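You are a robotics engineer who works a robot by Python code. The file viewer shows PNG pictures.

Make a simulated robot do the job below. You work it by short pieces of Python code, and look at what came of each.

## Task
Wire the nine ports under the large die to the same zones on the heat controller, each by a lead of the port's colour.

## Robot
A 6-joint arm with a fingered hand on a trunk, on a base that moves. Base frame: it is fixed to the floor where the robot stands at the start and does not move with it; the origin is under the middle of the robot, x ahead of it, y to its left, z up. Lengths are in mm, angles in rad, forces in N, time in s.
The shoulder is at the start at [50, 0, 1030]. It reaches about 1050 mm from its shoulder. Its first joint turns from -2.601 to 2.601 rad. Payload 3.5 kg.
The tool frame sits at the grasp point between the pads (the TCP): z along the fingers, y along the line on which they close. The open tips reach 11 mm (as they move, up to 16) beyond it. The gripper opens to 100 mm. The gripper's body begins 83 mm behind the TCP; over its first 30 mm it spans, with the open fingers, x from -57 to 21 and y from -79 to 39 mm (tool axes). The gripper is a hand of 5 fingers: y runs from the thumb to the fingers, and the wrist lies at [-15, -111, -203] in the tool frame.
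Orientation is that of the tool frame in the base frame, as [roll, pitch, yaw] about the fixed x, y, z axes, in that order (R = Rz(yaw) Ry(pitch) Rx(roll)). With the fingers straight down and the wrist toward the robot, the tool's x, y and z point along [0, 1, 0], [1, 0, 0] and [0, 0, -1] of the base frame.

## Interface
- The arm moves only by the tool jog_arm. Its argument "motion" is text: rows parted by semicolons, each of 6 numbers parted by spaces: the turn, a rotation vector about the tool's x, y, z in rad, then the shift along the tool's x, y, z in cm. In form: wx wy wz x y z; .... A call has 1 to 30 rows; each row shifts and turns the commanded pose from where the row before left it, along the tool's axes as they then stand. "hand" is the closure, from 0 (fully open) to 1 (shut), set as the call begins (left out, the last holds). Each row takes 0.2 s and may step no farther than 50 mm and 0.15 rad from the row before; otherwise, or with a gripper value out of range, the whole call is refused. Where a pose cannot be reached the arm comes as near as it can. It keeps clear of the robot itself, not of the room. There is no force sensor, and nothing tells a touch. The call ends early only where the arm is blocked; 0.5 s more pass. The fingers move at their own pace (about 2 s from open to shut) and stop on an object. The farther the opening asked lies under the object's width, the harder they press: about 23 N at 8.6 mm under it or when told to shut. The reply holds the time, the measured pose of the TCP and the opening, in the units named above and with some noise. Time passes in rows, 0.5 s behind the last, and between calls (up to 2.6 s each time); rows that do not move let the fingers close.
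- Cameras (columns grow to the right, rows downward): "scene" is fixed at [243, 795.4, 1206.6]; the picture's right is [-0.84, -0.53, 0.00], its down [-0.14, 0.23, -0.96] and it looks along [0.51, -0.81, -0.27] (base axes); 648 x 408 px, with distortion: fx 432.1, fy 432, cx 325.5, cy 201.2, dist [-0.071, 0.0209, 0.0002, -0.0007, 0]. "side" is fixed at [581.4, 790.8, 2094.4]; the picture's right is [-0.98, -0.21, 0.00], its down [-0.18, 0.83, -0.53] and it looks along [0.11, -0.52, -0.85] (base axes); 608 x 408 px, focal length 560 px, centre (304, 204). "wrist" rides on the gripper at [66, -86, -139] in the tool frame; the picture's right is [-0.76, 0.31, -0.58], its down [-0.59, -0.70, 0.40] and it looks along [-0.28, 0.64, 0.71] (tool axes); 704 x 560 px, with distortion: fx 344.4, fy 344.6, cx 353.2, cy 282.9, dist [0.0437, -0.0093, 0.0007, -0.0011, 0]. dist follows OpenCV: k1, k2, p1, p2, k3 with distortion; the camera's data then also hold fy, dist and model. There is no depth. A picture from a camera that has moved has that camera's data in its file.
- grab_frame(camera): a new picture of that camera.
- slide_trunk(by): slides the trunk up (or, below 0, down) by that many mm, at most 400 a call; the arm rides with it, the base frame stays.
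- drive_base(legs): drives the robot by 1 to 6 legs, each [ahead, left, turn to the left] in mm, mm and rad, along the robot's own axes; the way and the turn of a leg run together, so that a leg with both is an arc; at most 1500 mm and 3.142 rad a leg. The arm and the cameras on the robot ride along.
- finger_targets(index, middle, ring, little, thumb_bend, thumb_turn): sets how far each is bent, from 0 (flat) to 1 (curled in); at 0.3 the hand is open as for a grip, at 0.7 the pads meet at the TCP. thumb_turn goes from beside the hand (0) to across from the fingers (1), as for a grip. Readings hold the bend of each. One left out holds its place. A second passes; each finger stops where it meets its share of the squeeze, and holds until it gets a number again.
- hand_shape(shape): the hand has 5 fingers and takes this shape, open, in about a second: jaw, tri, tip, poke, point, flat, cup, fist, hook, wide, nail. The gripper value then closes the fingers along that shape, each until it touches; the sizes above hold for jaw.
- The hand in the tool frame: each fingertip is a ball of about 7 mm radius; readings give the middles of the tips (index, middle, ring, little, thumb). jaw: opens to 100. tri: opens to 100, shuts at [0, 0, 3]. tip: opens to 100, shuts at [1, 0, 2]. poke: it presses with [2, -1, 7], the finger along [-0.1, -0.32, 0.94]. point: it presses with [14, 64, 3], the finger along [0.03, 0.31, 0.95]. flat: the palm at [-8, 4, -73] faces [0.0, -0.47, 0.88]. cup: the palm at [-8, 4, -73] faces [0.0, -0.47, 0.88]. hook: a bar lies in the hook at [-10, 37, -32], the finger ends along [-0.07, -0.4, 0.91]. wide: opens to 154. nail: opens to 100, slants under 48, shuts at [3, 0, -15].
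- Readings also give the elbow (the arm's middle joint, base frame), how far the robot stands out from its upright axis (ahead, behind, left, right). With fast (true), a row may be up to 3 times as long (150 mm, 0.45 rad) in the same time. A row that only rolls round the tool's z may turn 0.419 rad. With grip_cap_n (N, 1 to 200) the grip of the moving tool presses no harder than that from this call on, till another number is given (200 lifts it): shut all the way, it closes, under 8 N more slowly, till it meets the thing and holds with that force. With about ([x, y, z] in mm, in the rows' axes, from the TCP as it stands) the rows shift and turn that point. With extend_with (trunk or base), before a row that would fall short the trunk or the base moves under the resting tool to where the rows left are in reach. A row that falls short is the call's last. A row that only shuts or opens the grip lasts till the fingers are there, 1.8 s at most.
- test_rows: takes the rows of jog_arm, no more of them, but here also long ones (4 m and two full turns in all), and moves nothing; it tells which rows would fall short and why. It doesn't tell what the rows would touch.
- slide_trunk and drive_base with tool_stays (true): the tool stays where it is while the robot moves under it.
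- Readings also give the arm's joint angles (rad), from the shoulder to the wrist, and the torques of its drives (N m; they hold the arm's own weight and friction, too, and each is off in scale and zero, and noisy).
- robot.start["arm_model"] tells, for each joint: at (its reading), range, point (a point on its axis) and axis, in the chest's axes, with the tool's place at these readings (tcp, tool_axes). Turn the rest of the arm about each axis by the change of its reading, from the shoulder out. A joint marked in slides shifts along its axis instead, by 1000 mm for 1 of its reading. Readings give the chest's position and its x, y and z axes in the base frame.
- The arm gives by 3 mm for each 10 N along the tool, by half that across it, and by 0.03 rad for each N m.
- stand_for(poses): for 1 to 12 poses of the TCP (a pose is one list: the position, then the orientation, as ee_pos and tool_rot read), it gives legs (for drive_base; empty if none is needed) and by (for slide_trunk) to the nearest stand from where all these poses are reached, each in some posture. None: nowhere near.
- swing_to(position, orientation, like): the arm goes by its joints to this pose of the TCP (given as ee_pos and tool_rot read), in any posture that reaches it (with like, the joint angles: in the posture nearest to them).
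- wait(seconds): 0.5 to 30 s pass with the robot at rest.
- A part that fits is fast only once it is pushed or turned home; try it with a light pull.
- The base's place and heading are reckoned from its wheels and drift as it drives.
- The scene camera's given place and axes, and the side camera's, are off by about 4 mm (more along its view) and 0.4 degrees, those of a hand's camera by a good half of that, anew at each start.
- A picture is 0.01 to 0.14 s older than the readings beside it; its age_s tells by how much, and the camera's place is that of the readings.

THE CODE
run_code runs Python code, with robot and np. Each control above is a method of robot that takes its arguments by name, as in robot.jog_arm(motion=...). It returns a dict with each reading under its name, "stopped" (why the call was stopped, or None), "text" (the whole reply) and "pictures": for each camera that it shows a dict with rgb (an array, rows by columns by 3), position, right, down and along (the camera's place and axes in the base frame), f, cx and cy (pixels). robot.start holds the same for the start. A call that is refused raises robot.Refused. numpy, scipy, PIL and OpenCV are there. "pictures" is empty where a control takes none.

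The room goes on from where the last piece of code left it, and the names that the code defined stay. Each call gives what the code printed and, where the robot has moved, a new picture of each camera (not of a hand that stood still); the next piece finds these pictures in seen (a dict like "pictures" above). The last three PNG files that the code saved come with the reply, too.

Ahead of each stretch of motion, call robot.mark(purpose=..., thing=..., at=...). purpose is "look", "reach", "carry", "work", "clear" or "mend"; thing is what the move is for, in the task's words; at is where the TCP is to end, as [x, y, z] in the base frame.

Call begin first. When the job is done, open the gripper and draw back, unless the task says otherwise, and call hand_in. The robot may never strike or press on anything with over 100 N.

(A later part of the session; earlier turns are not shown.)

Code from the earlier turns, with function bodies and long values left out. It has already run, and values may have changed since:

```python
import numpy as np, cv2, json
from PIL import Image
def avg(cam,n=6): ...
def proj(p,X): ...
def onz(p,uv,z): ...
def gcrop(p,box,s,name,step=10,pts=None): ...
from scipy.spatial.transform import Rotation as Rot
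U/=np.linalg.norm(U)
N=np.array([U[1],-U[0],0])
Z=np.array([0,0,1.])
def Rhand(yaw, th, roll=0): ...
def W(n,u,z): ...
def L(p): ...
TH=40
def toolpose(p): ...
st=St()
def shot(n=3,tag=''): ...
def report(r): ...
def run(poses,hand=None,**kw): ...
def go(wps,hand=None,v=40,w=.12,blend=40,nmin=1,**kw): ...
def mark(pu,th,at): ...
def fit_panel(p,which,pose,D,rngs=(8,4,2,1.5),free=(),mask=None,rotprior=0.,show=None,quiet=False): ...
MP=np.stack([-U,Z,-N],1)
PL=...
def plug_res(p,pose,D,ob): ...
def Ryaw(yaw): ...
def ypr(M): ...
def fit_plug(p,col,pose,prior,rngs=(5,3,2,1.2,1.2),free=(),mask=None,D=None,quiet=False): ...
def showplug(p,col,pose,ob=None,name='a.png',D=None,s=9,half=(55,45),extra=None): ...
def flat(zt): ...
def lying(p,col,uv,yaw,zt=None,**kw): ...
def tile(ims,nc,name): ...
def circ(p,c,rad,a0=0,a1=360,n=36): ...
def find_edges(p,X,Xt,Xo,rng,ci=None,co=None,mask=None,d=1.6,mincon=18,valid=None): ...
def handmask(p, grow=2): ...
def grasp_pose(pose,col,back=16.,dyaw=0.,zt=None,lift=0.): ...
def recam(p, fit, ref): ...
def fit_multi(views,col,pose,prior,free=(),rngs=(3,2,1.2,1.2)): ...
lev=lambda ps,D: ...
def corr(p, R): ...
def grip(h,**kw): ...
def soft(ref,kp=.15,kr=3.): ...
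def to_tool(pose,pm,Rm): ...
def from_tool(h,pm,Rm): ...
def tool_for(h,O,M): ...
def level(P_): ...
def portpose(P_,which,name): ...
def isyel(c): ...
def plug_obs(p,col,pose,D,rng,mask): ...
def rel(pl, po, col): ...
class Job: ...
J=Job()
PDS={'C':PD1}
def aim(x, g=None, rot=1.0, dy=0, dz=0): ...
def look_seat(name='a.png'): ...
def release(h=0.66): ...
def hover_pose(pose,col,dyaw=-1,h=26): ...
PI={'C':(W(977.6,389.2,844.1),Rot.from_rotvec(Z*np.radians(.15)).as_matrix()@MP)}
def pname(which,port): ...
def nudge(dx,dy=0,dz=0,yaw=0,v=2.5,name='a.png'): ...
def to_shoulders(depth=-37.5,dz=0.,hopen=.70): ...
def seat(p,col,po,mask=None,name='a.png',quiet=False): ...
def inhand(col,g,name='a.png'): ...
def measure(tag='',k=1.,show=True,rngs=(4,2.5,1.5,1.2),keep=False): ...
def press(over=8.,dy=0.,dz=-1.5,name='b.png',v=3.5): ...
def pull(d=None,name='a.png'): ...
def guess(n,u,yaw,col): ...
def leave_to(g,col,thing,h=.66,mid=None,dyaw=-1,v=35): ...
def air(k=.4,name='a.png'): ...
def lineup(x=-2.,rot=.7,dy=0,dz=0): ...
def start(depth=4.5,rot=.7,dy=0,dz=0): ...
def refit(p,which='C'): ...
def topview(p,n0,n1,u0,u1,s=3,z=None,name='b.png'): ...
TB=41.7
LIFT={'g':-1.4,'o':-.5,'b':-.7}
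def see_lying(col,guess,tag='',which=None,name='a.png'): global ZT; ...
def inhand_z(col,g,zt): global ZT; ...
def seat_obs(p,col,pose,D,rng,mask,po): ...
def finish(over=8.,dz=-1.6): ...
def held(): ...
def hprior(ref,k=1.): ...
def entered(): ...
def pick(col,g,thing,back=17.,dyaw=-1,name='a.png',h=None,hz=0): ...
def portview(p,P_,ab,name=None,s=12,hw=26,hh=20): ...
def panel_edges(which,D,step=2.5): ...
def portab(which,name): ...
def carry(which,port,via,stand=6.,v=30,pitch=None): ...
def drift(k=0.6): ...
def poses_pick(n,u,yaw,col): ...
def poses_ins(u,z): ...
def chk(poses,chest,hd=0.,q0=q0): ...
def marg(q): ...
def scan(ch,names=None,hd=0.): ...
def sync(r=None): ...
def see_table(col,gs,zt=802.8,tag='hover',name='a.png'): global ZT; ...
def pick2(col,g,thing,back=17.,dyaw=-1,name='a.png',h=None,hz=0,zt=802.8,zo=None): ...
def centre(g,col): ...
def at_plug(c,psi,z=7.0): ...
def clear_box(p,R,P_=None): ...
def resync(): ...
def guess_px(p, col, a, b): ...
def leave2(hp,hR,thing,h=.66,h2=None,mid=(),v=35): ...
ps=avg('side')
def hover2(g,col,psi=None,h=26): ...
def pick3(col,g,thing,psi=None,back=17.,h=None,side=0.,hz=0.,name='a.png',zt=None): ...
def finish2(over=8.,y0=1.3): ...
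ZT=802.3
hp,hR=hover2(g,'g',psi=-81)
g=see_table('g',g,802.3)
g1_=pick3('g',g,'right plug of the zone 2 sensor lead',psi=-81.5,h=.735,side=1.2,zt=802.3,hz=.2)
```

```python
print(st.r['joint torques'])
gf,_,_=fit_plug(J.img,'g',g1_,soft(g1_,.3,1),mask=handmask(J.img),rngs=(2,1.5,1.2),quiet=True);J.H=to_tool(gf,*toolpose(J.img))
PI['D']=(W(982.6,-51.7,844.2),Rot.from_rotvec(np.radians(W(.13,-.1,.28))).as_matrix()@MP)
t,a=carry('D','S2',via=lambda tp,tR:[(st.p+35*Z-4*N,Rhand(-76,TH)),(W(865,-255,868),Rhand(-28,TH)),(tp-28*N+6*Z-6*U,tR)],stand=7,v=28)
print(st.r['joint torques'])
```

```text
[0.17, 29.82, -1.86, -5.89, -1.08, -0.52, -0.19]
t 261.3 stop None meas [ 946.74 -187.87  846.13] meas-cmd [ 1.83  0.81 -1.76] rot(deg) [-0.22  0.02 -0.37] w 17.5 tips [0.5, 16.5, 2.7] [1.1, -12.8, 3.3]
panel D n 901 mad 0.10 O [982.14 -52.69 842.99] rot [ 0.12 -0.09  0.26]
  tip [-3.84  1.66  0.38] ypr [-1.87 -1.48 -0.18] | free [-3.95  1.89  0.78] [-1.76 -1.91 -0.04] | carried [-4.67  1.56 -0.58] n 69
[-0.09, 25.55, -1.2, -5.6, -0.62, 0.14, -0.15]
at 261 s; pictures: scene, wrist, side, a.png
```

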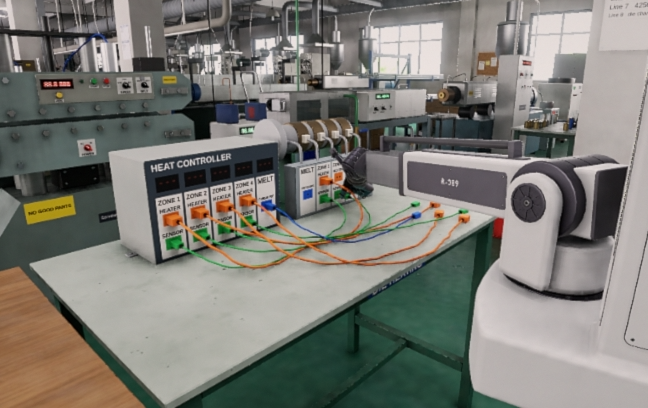

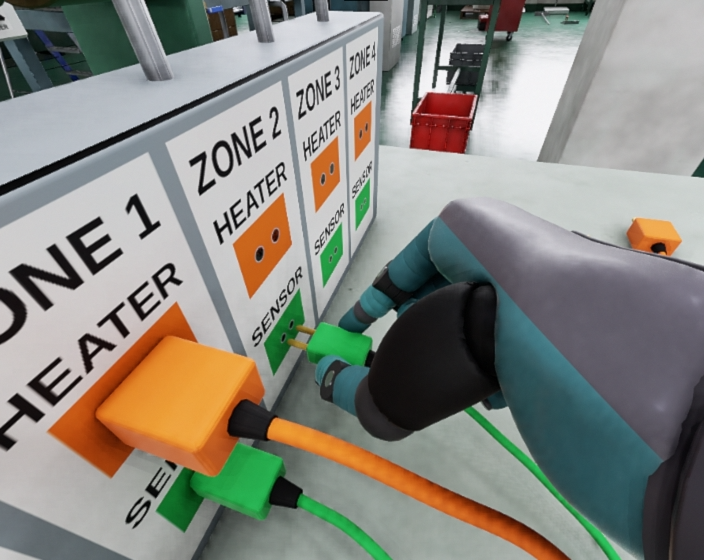

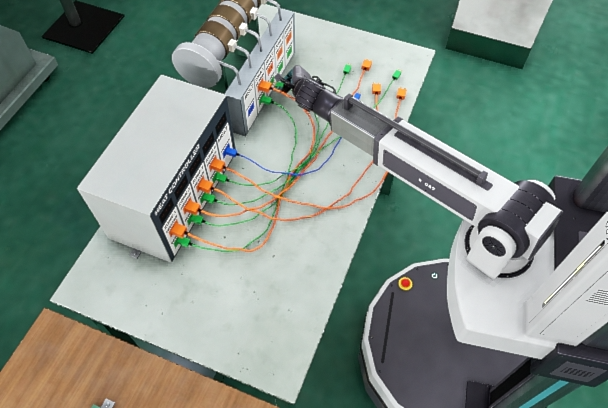

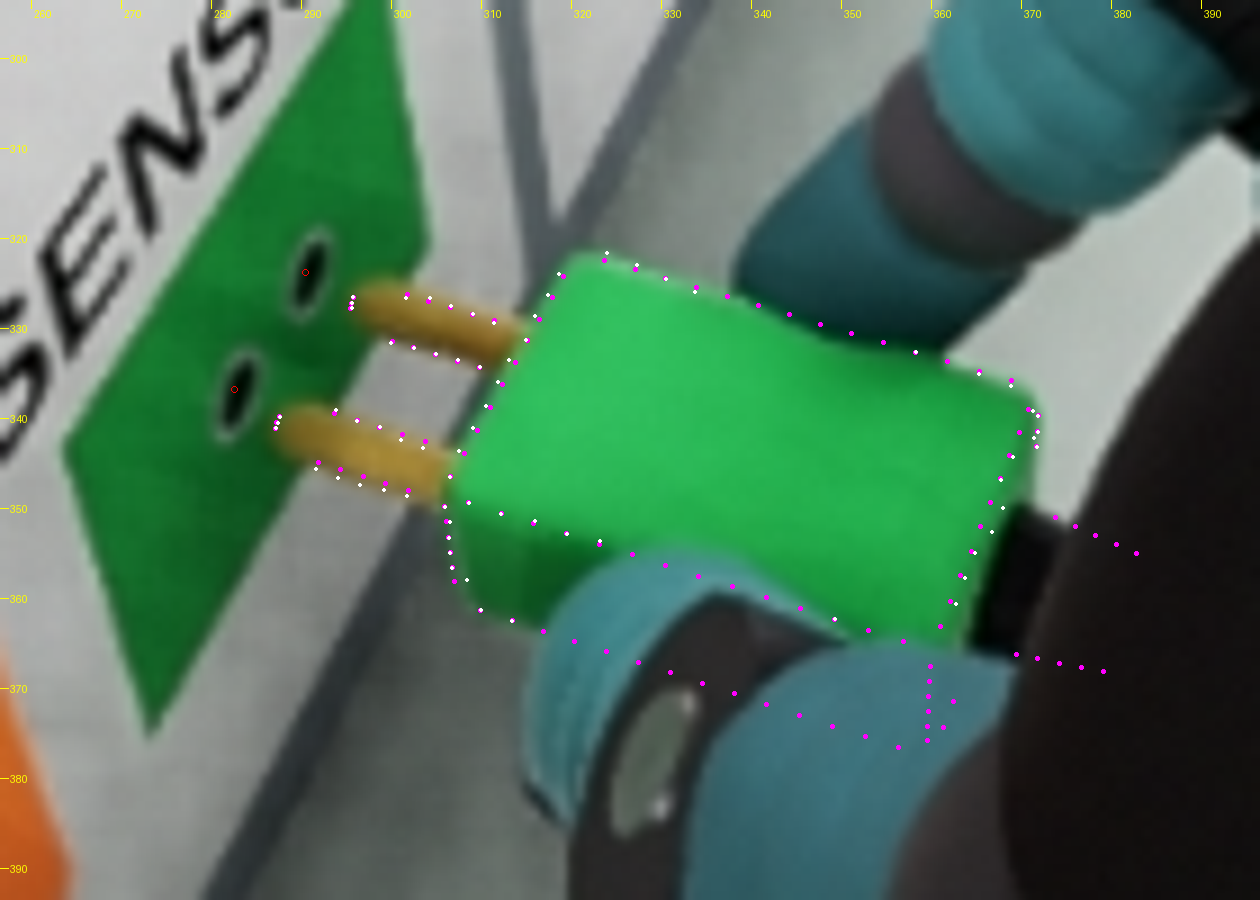

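```python
t,a=start(6.5,rot=.7);print(entered())
```

```text
t 262.6 stop None meas [ 954.68 -190.61  847.37] meas-cmd [-0.58  0.42 -0.74] rot(deg) [ 0.17  0.16 -0.39] w 18.9 tips [2.1, 16.3, 2.6] [0.9, -12.0, 2.0]
[-1.31, 28.28, -1.77, 0.53, -0.5, 0.87, -0.1]
panel D n 844 mad 0.10 O [981.63 -51.69 844.59] rot [ 0.2  -0.22  0.35]
  tip [0.92 0.51 1.36] ypr [ 8.58 -1.67  0.52] | free [ 2.31 -0.38 -0.32] [14.22 -8.26 -1.61] | carried [ 4.15 -2.29  0.71] n 52
False
at 263 s; pictures: scene, wrist, side, a.png
```

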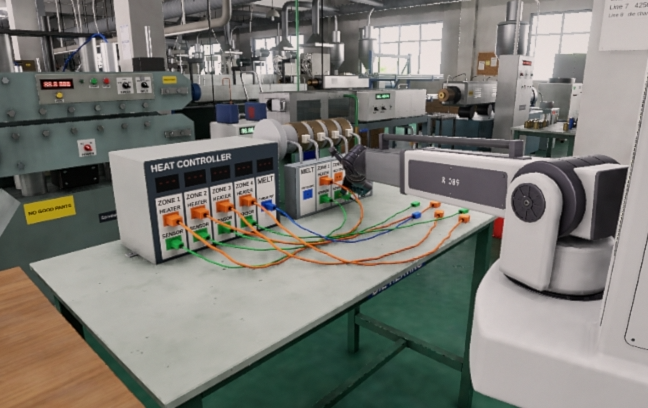

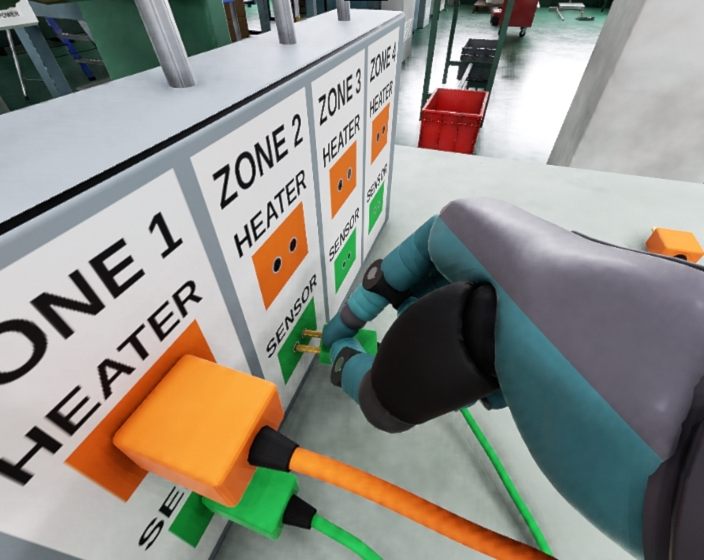

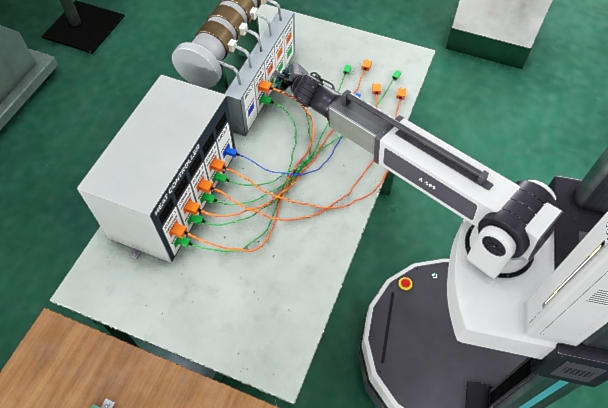

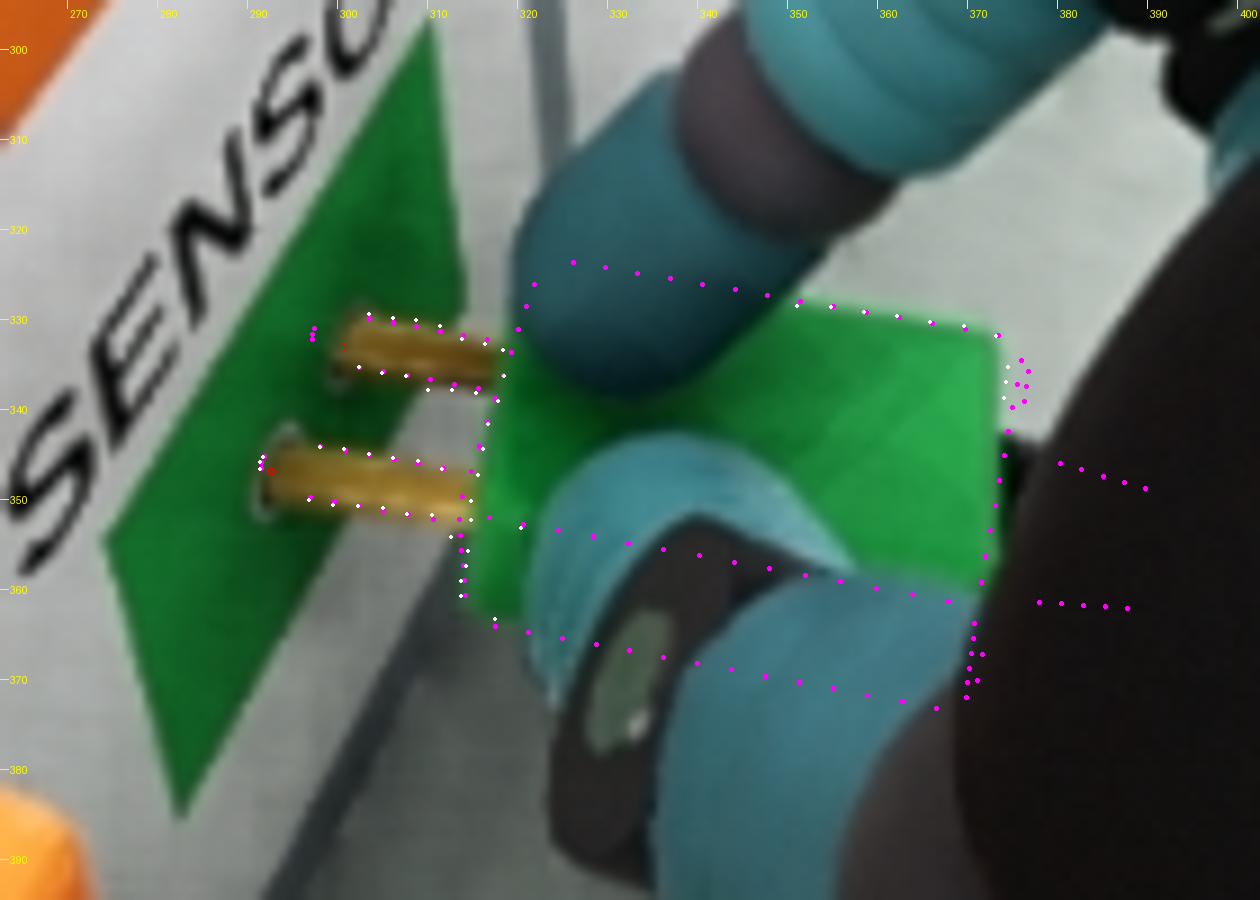

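```python
p=shot(4,'slip');gcrop(p,(260,270,440,410),7,'a.png')
pc=avg('scene');ps=avg('side')
I1=gcrop(ps,(255,60,325,130),10,None);I2=gcrop(pc,(310,150,380,220),10,None)
I=Image.new('RGB',(1400,700));I.paste(I1,(0,0));I.paste(I2,(700,0));I.save('b.png')
print(st.r['text']); print(PL['g'])
```

```text
time_s: 262.6
ee_pos: [906.0, -354.7, 848.1]
tool_rot: [3.063, -0.672, -0.094]
width: 18.9
shape: tip
bend: [0.63, 1.0, 1.0, 1.0, 0.65, 1.0]
fingertips: [[2.1, 16.3, 2.6], [-8.1, -15.1, -48.9], [-23.4, -19.4, -55.2], [-32.4, -16.8, -63.3], [0.9, -12.0, 2.0]]
joint angles: [0.538, 1.484, 0.0, 0.136, -0.648, -0.716, 1.71]
joint torques: [-1.31, 28.28, -1.77, 0.53, -0.5, 0.87, -0.1]
elbow: [700.3, -167.4, 999.3]
joints allow a turn about the tool's z of: [1.92, -0.524]
trunk travel left (down, up): [-536.0, 174.0]
robot x, y, heading: [213.8, 102.0, -0.006]
stands out: [714.0, 323.0, 310.0, 483.0]
chest position: [210.2, 101.3, 1042.4]
chest axes: [[1.0, -0.0056, 0.001], [0.0056, 1.0, 0.0], [-0.001, 0.0, 1.0]]
{'L': 29.45, 'W': 19.3, 'H': 11.3, 'pl': 12.9, 'ps': 4.73, 'pr': 1.45, 'bl': 9.0, 'br0': 4.2, 'br1': 3.2}
at 264 s; pictures: a.png, b.png
```

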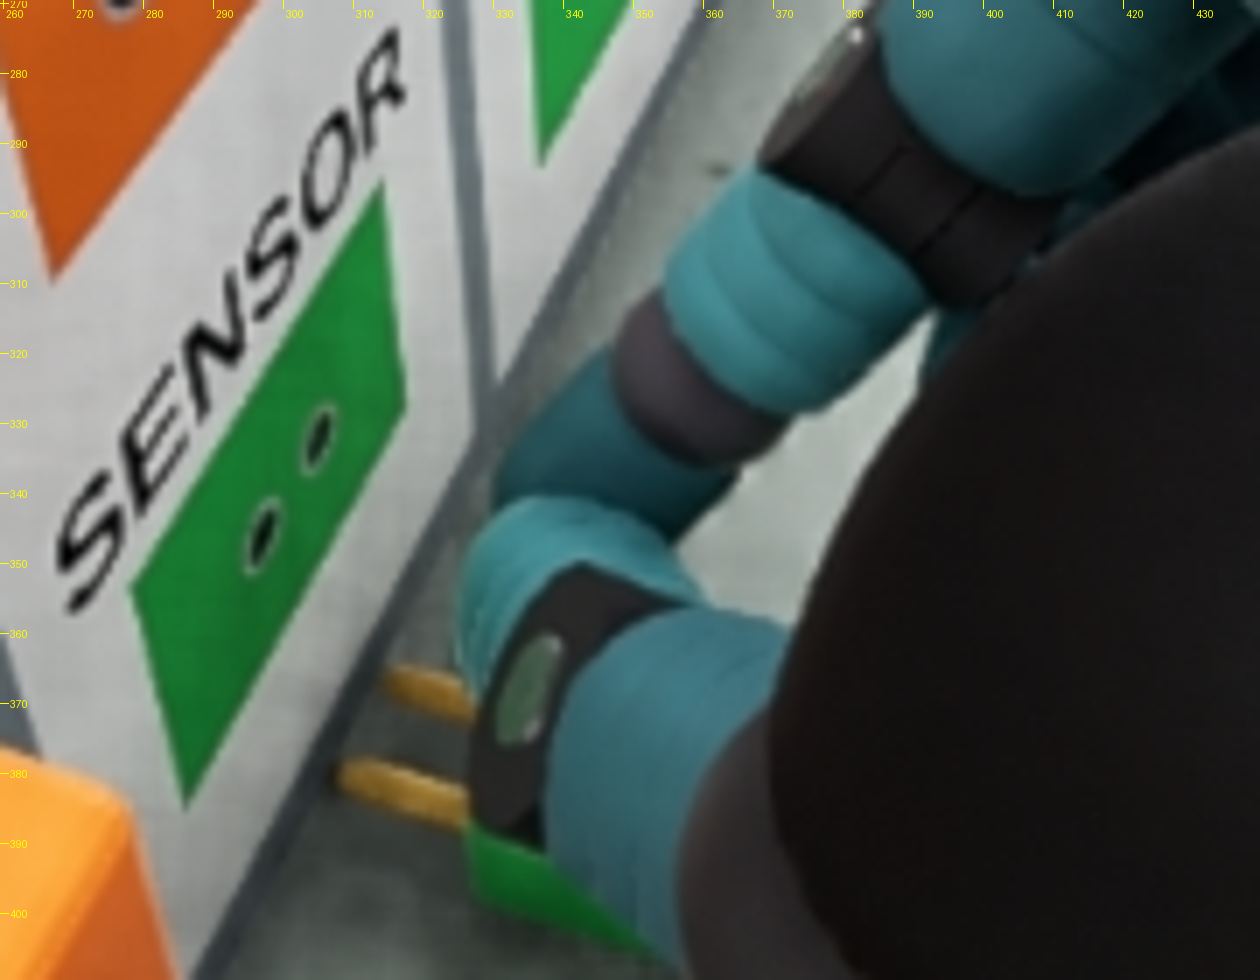

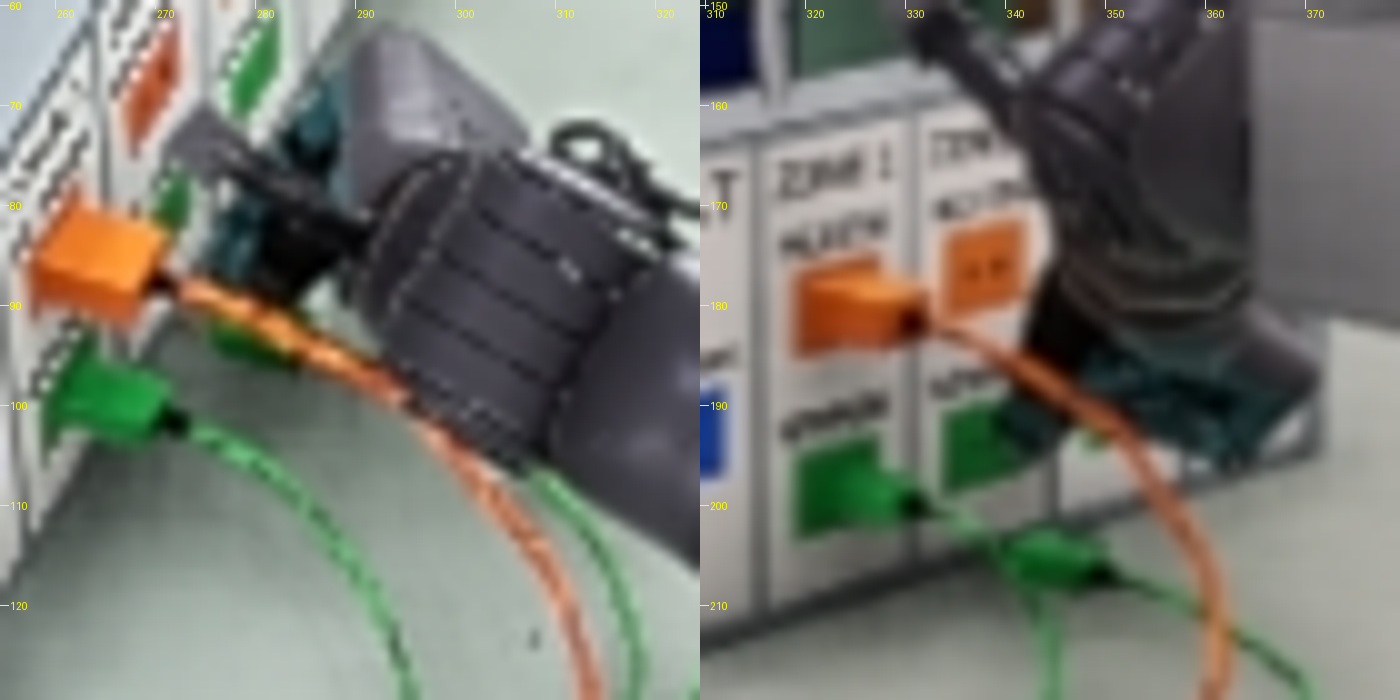

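```python
P_,_=fit_panel(p,'D',J.P['D'],PDS['D'],rngs=(4,2,1.5),mask=handmask(p));J.P['D']=P_
ZT=(P_[0][2]-TB)+(P_[1][2,0]*140+P_[1][2,2]*30);print(ZT)
zz=ZT+5.65
tR_,tL_,bL=[np.ravel(onz(p,uv,zz)) for uv in[(312.5,366.3),(306,380),(324.5,385.5)]]
print(L(tR_),L(tL_),L(bL),np.linalg.norm(tR_-tL_))
d=tL_-bL;d/=np.linalg.norm(d);s=np.cross(Z,d);gs=((tR_+tL_)/2-12.9*d,np.stack([d,s,Z],1));print(L(gs[0]),ypr(gs[1]))
f=p['rgb'].astype(float);m=np.zeros((560,704),np.uint8);cv2.fillPoly(m,[np.array([(323,330),(323,387),(354,405),(380,440),(704,560),(704,200),(340,200)],np.int32)],1)
g,_,ob=fit_plug(p,'g',gs,flat(ZT),mask=m,rngs=(3,2,1.2));showplug(p,'g',g,ob,name='a.png',half=(70,50))
for cam,pp in(('side',ps),('scene',pc)): print(cam,proj(pp,np.array([g[0]-5*N,g[0]-30*g[1][:,0]-5*N])))
# earlier green grips: height of tips over the plug's mid plane
```

```text
panel D n 884 mad 0.09 O [982.26 -51.21 844.47] rot [ 0.19 -0.15  0.32]
802.2266030120928
[ 982.64 -198.31  807.88] [ 982.31 -188.51  807.88] [ 970.52 -188.92  807.88] 9.808866853962
[ 969.58 -193.87  807.88] [2.01 0.   0.  ]
plug g n 30 mad 0.13 front [ 968.24 -194.17  807.88] ypr [ 0.65 -0.   -0.  ]
side [[275.87  93.79]
 [284.88  96.47]]
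scene [[341.7  208.2 ]
 [348.94 209.99]]
at 264 s; pictures: a.png
```

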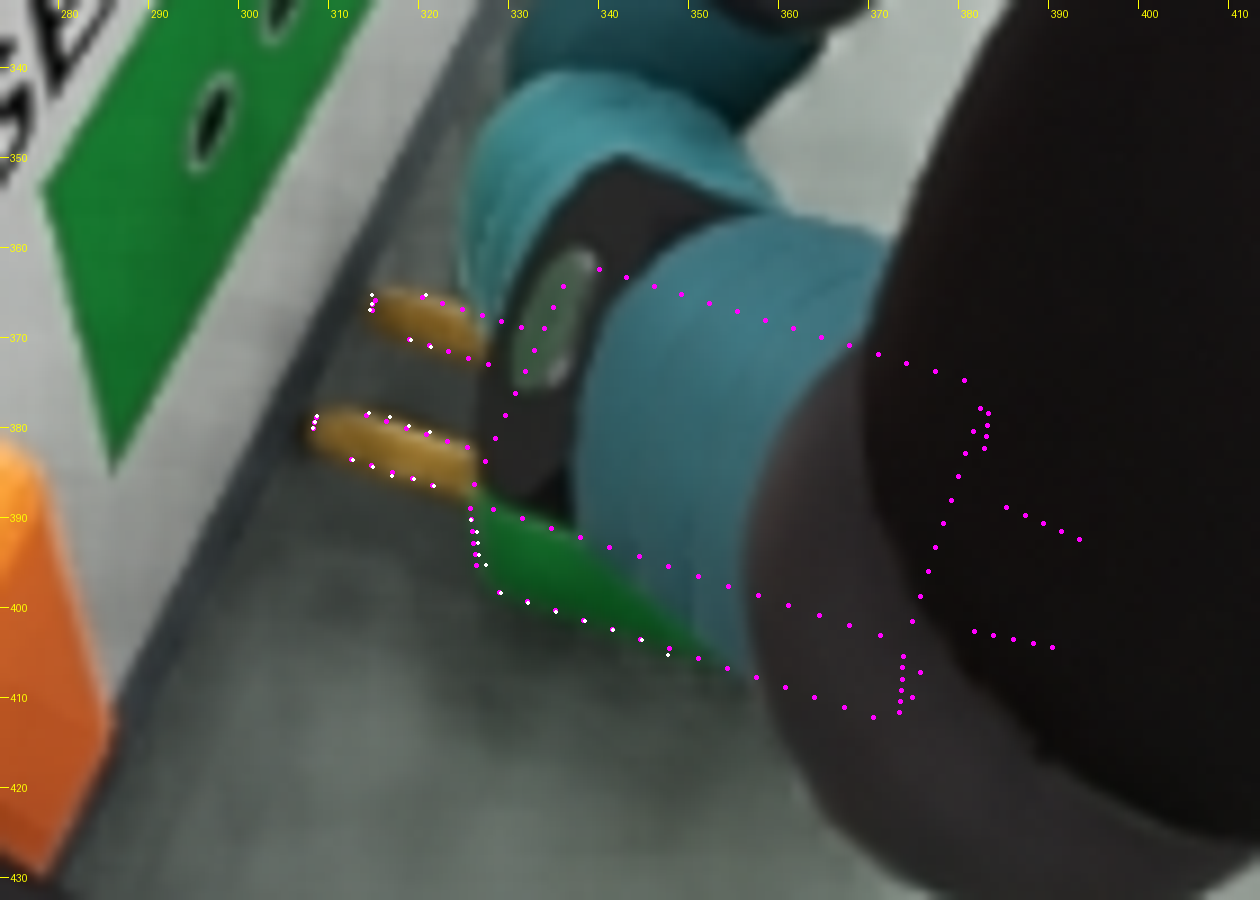

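```python
def low_pose(g,col,psi,back=17.5,z=6.0,roll=-2.,zt=None,th=None):
    R=Rhand(psi,TH if th is None else th,roll);c=g[0]-back*g[1][:,0];c[2]=(ZT if zt is None else zt)+z
    return c-R@np.array([.6,0,3.0]),R
st.p,st.R=st.p,st.R
r=None;pm,Rm=toolpose(p);st.pm,st.Rm=pm,Rm;resync()
gp,gR=low_pose(g,'g',4.);print(L(gp),clear_box(gp,gR))
mark('mend','dropped plug of the zone 2 sensor lead',gp)
go([(gp+24*Z-2*N,gR),(gp+10*Z,gR),(gp,gR)],v=7,blend=5,hand=.71)
print(st.r['joint torques'])
g=see_lying('g',g,'down',which='D');pm,Rm=toolpose(J.img)
print('tips above table',[round(float((pm+Rm@np.array(st.r['fingertips'][t]))[2]-ZT),1) for t in(0,4)],'centre in tool',Rm.T@(g[0]-16*g[1][:,0]-pm))
```

```text
[ 948.35 -194.47  810.14] {'cam': 67.2, 'wrist': 125.6, 'thumb': 47.0, 'base': 59.9, 'knuckle': 47.4}
t 266.3 stop None meas [ 947.32 -196.39  813.55] meas-cmd [-1.03 -1.92  3.41] rot(deg) [-0.05  0.15 -0.21] w 26.3 tips [-0.3, 21.5, 3.7] [2.1, -21.6, 2.8]
[0.06, 20.78, -1.66, -4.33, -0.38, -0.19, -0.48]
panel D n 787 mad 0.10 O [981.89 -53.55 845.58] rot [ 0.14 -0.02  0.17]
plug g n 93 mad 0.25 front [ 967.56 -196.64  809.17] ypr [ 1.37 -0.    0.  ]
  table 803.52
tips above table [7.8, 8.5] centre in tool [0.4  0.76 6.07]
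at 266 s; pictures: scene, wrist, side, a.png
```

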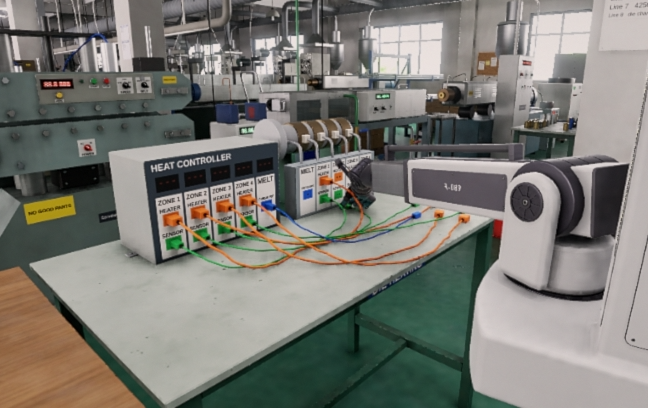

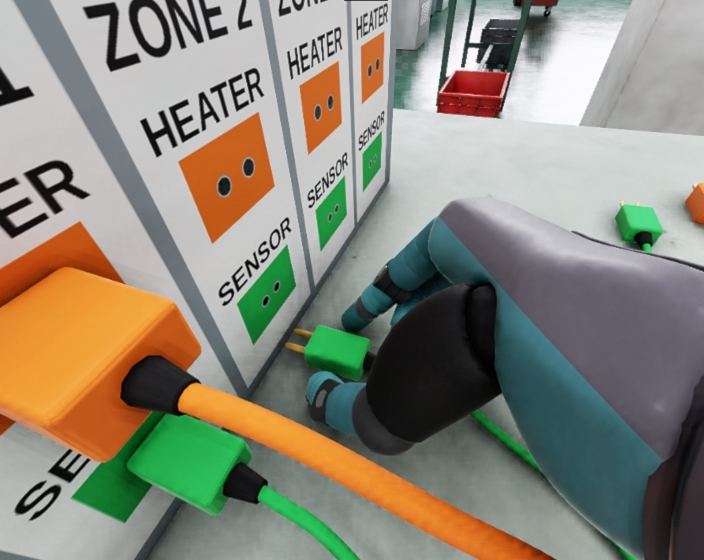

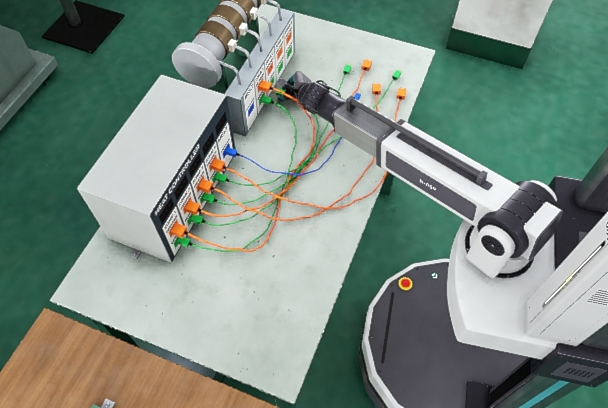

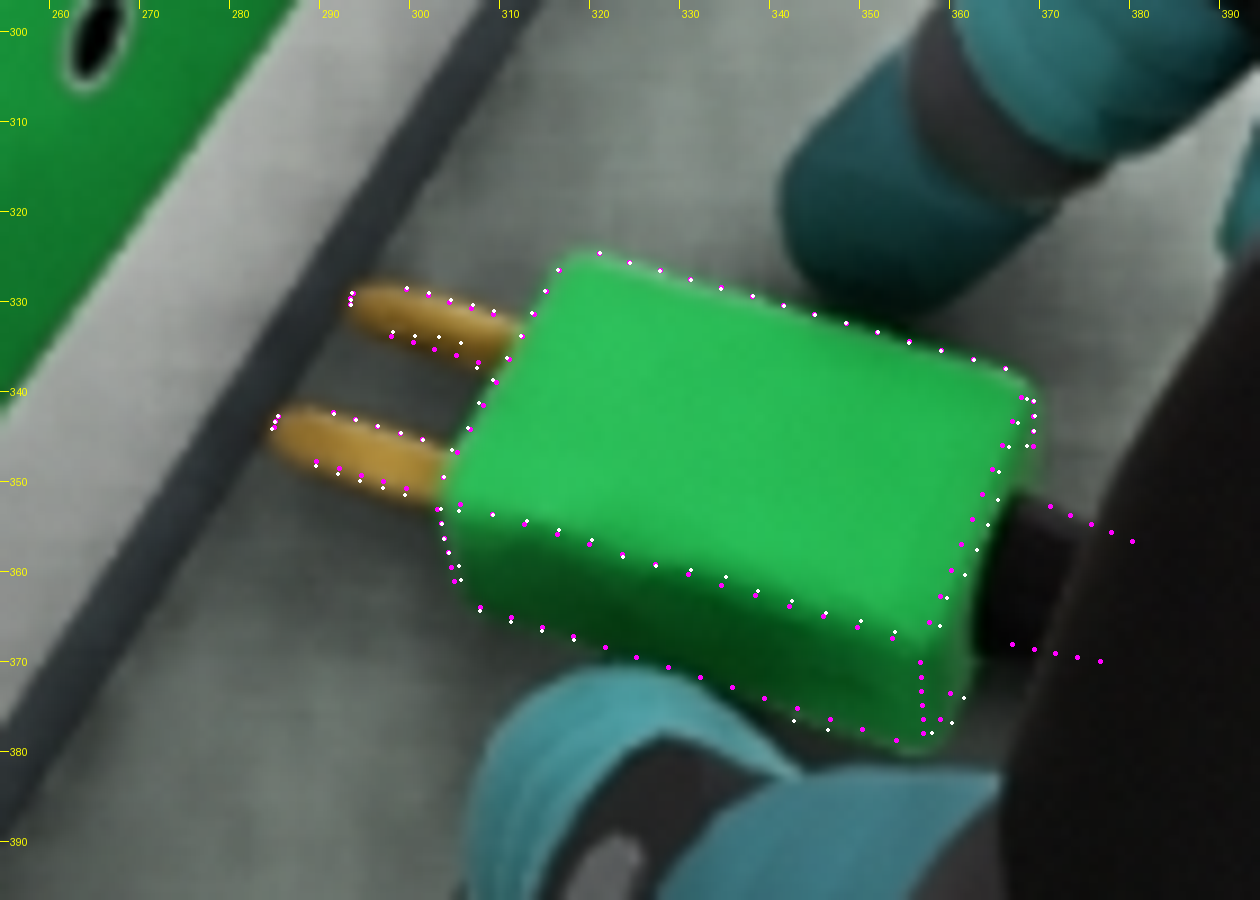

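```python
mark('mend','dropped plug of the zone 2 sensor lead',st.pm-2*Z)
tp=st.p-2.0*Z
run([(tp,st.R)]+[(tp,st.R)]*4,hand=1.0);print(st.r['joint torques'])
g1_=inhand('g',g);pm,Rm=toolpose(J.img)
print('tips above table',[round(float((pm+Rm@np.array(st.r['fingertips'][t]))[2]-ZT),1) for t in(0,4)],held())
```

```text
t 267.8 stop None meas [ 948.17 -195.91  811.73] meas-cmd [-0.18 -1.45  3.59] rot(deg) [-0.   -0.05 -0.03] w 15.8 tips [-0.5, 21.7, 3.3] [4.1, -11.2, 3.6]
[0.27, 20.17, -1.5, -4.68, -0.57, -0.52, -0.53]
panel D n 784 mad 0.10 O [982.46 -53.08 845.48] rot [ 0.17 -0.12  0.35]
plug g n 79 mad 0.25 front [ 969.69 -201.9   808.97] ypr [-2.11 -0.    0.  ]
  table 803.32
  plug centre in tool [2.03 5.67 5.58] yaw in hand -6.1
  free fit vs flat [12.24  0.95  1.52] [ 0.31 -0.86  1.44]
  tip distance 32.9
tips above table [6.3, 7.9] True
at 268 s; pictures: scene, wrist, side, a.png
```

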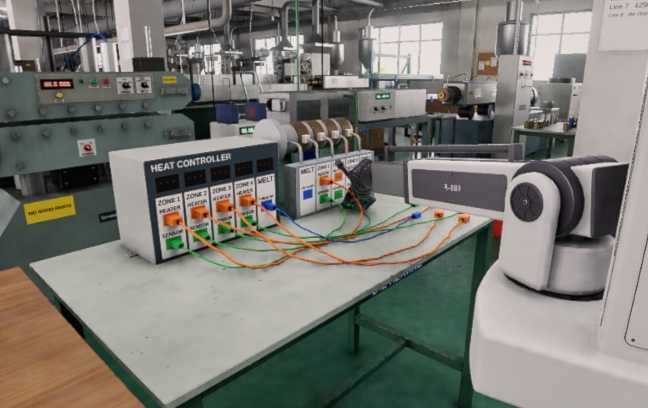

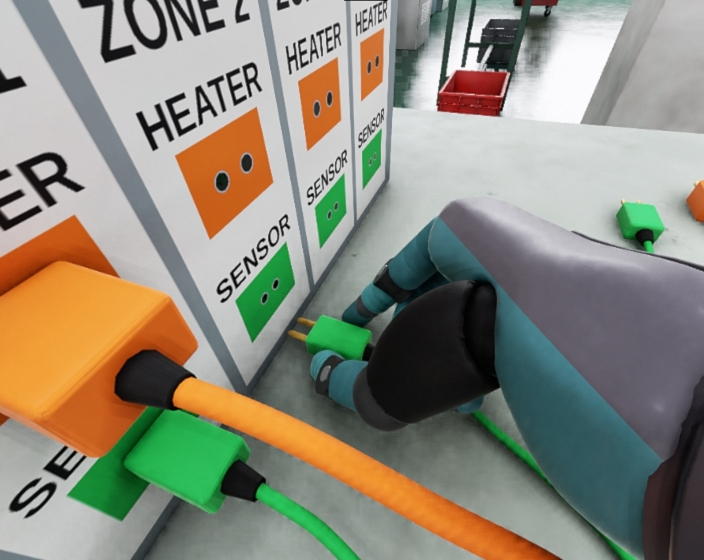

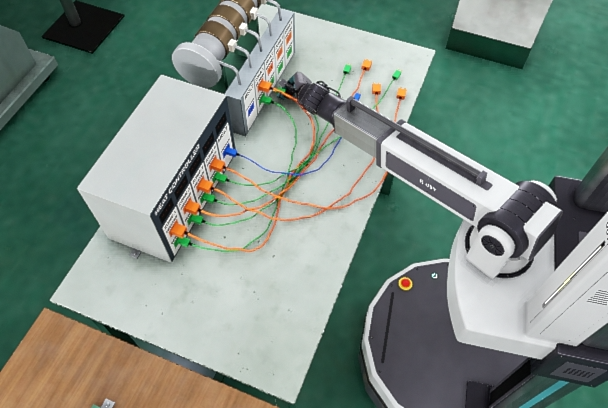

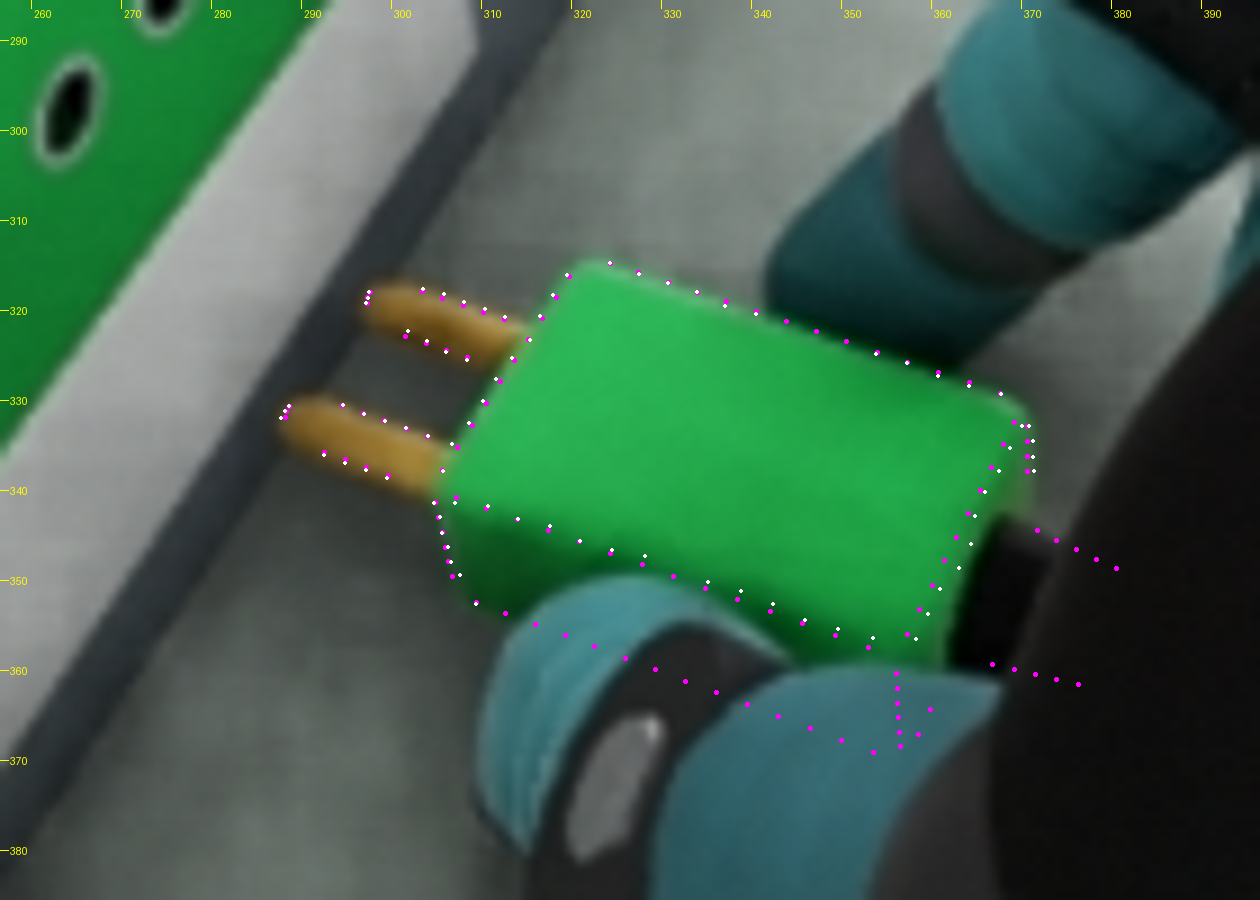

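```python
g1_=inhand('g',g1_,name='b.png');pm,Rm=toolpose(J.img)
gf,_,_=fit_plug(J.img,'g',g1_,soft(g1_,.3,1),mask=handmask(J.img),rngs=(2,1.5,1.2),quiet=True);J.H=to_tool(gf,pm,Rm)
def gripinfo(g=None):
    g=g or J.g;pm,Rm=toolpose(J.img)
    print('  tips in plug frame',[np.round(g[1].T@(pm+Rm@np.array(st.r['fingertips'][t])-g[0]),1) for t in(0,4)])
gripinfo(gf)
```

```text
panel D n 785 mad 0.10 O [982.46 -53.08 845.48] rot [ 0.17 -0.12  0.35]
plug g n 79 mad 0.26 front [ 969.7  -201.91  808.96] ypr [-2.16 -0.    0.  ]
  table 803.31
  plug centre in tool [2.03 5.66 5.59] yaw in hand -6.1
  free fit vs flat [12.19  1.01  1.62] [ 0.3  -0.8   1.52]
  tips in plug frame [array([-17.3, -16.9,   0.4]), array([-16.8,  16.3,   1. ])]
at 268 s; pictures: b.png
```

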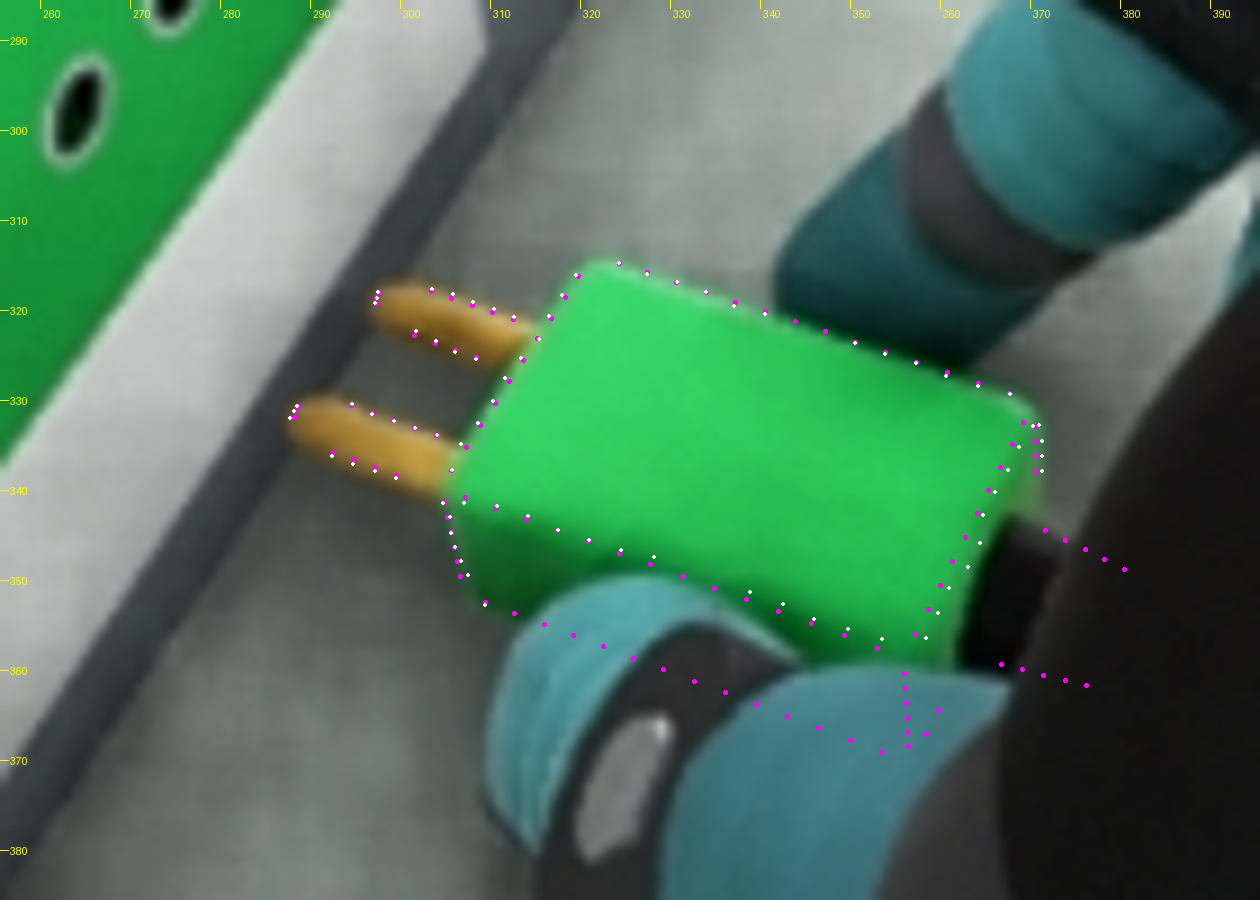

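```python
mark('mend','dropped plug of the zone 2 sensor lead',st.pm+1.5*Z)
tp=st.p+2.2*Z-1.5*N
run([(tp,st.R)]*4,hand=1.0);print(st.r['joint torques'],st.r['bend'])
p=shot(1);m=handmask(p);J.img=p;pm,Rm=toolpose(p);e=from_tool(J.H,pm,Rm)
gf,_,ob=fit_plug(p,'g',e,soft(e,.1,1),mask=m,rngs=(8,5,3,2,1.2));showplug(p,'g',gf,ob,name='a.png',half=(70,50));gripinfo(gf)
```

```text
t 269.1 stop None meas [ 947.04 -196.5   810.64] meas-cmd [ 0.19 -2.03  0.31] rot(deg) [-0.05  0.16 -0.13] w 16.3 tips [0.2, 19.0, 3.7] [2.6, -8.0, 1.3]
[0.04, 23.75, -1.39, -7.09, -0.48, 0.08, -0.26] [0.59, 0.97, 0.99, 1.0, 0.67, 1.0]
plug g n 69 mad 0.20 front [ 967.23 -201.56  808.83] ypr [ 0.89 -1.08 -0.46]
  tips in plug frame [array([-16.6, -13.6,  -0. ]), array([-17.6,  13.5,   2.6])]
at 269 s; pictures: scene, wrist, side, a.png
```

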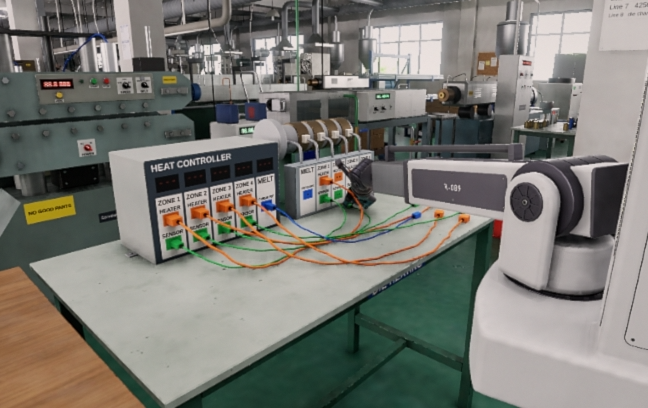

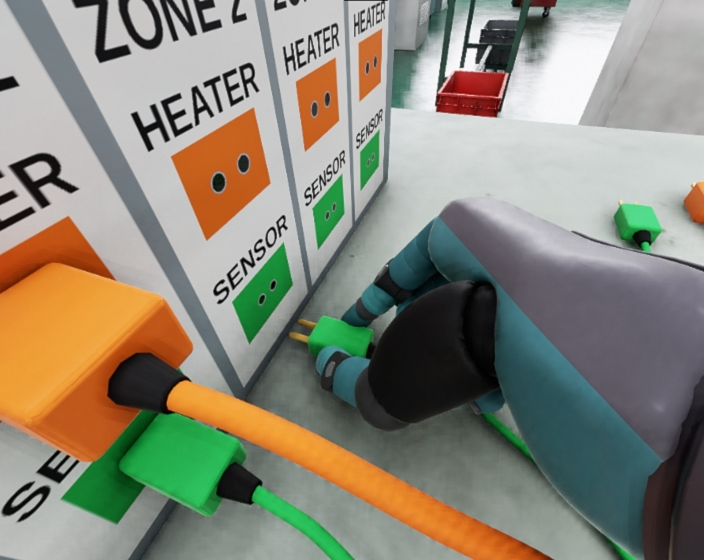

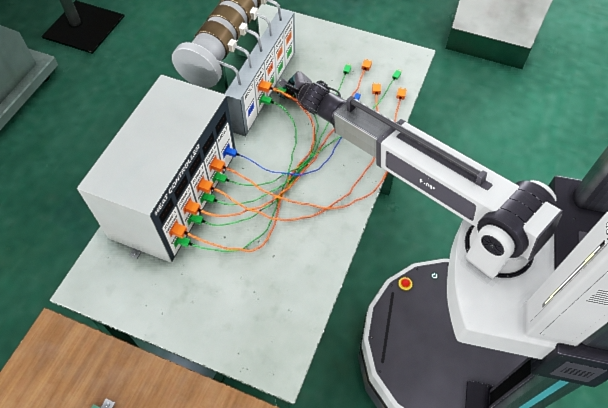

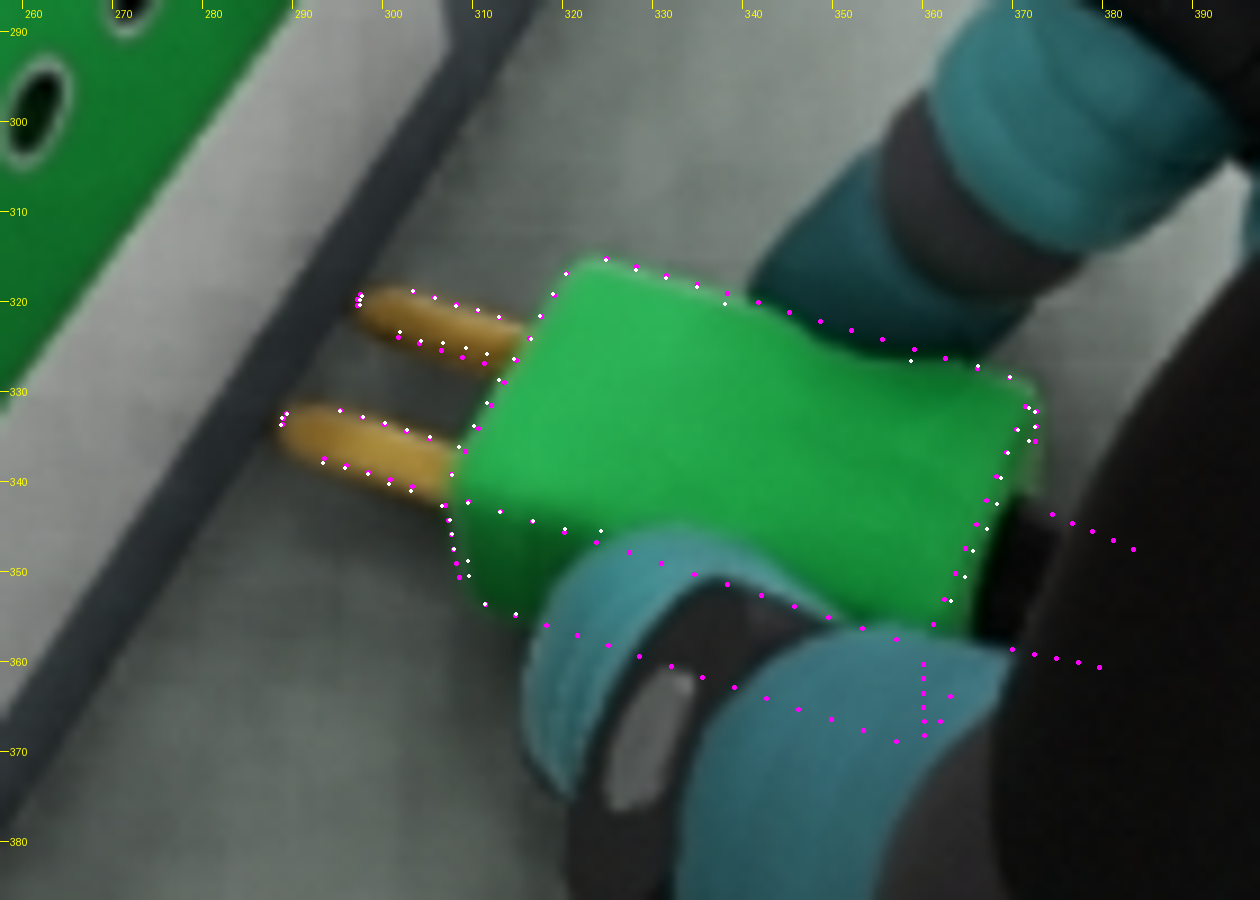

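```python
J.H=to_tool(gf,pm,Rm);resync()
t,a=carry('D','S2',via=lambda tp,tR:[(st.p+14*Z-10*N,st.R),(tp-10*N+2*Z,tR)],stand=5,v=12);gripinfo();gripinfo(J.gfree)
```

```text
t 271.0 stop None meas [ 945.55 -185.17  846.04] meas-cmd [ 0.25  1.37 -0.03] rot(deg) [-0.15 -0.13  0.07] w 13.4 tips [0.1, 17.9, 4.8] [4.2, -10.6, 3.3]
panel D n 948 mad 0.10 O [982.54 -51.91 843.85] rot [ 0.18 -0.07  0.33]
  tip [-4.03  1.55  0.29] ypr [-2.34  0.27  2.76] | free [-4.13  1.49  0.23] [-2.95  1.67  5.41] | carried [-4.78  1.62  0.51] n 65
  tips in plug frame [array([-16.2, -13.6,  -0.3]), array([-16.7,  15.2,   1.2])]
  tips in plug frame [array([-16. , -13.9,  -0.2]), array([-16.8,  14.9,  -0.1])]
at 271 s; pictures: scene, wrist, side, a.png
```

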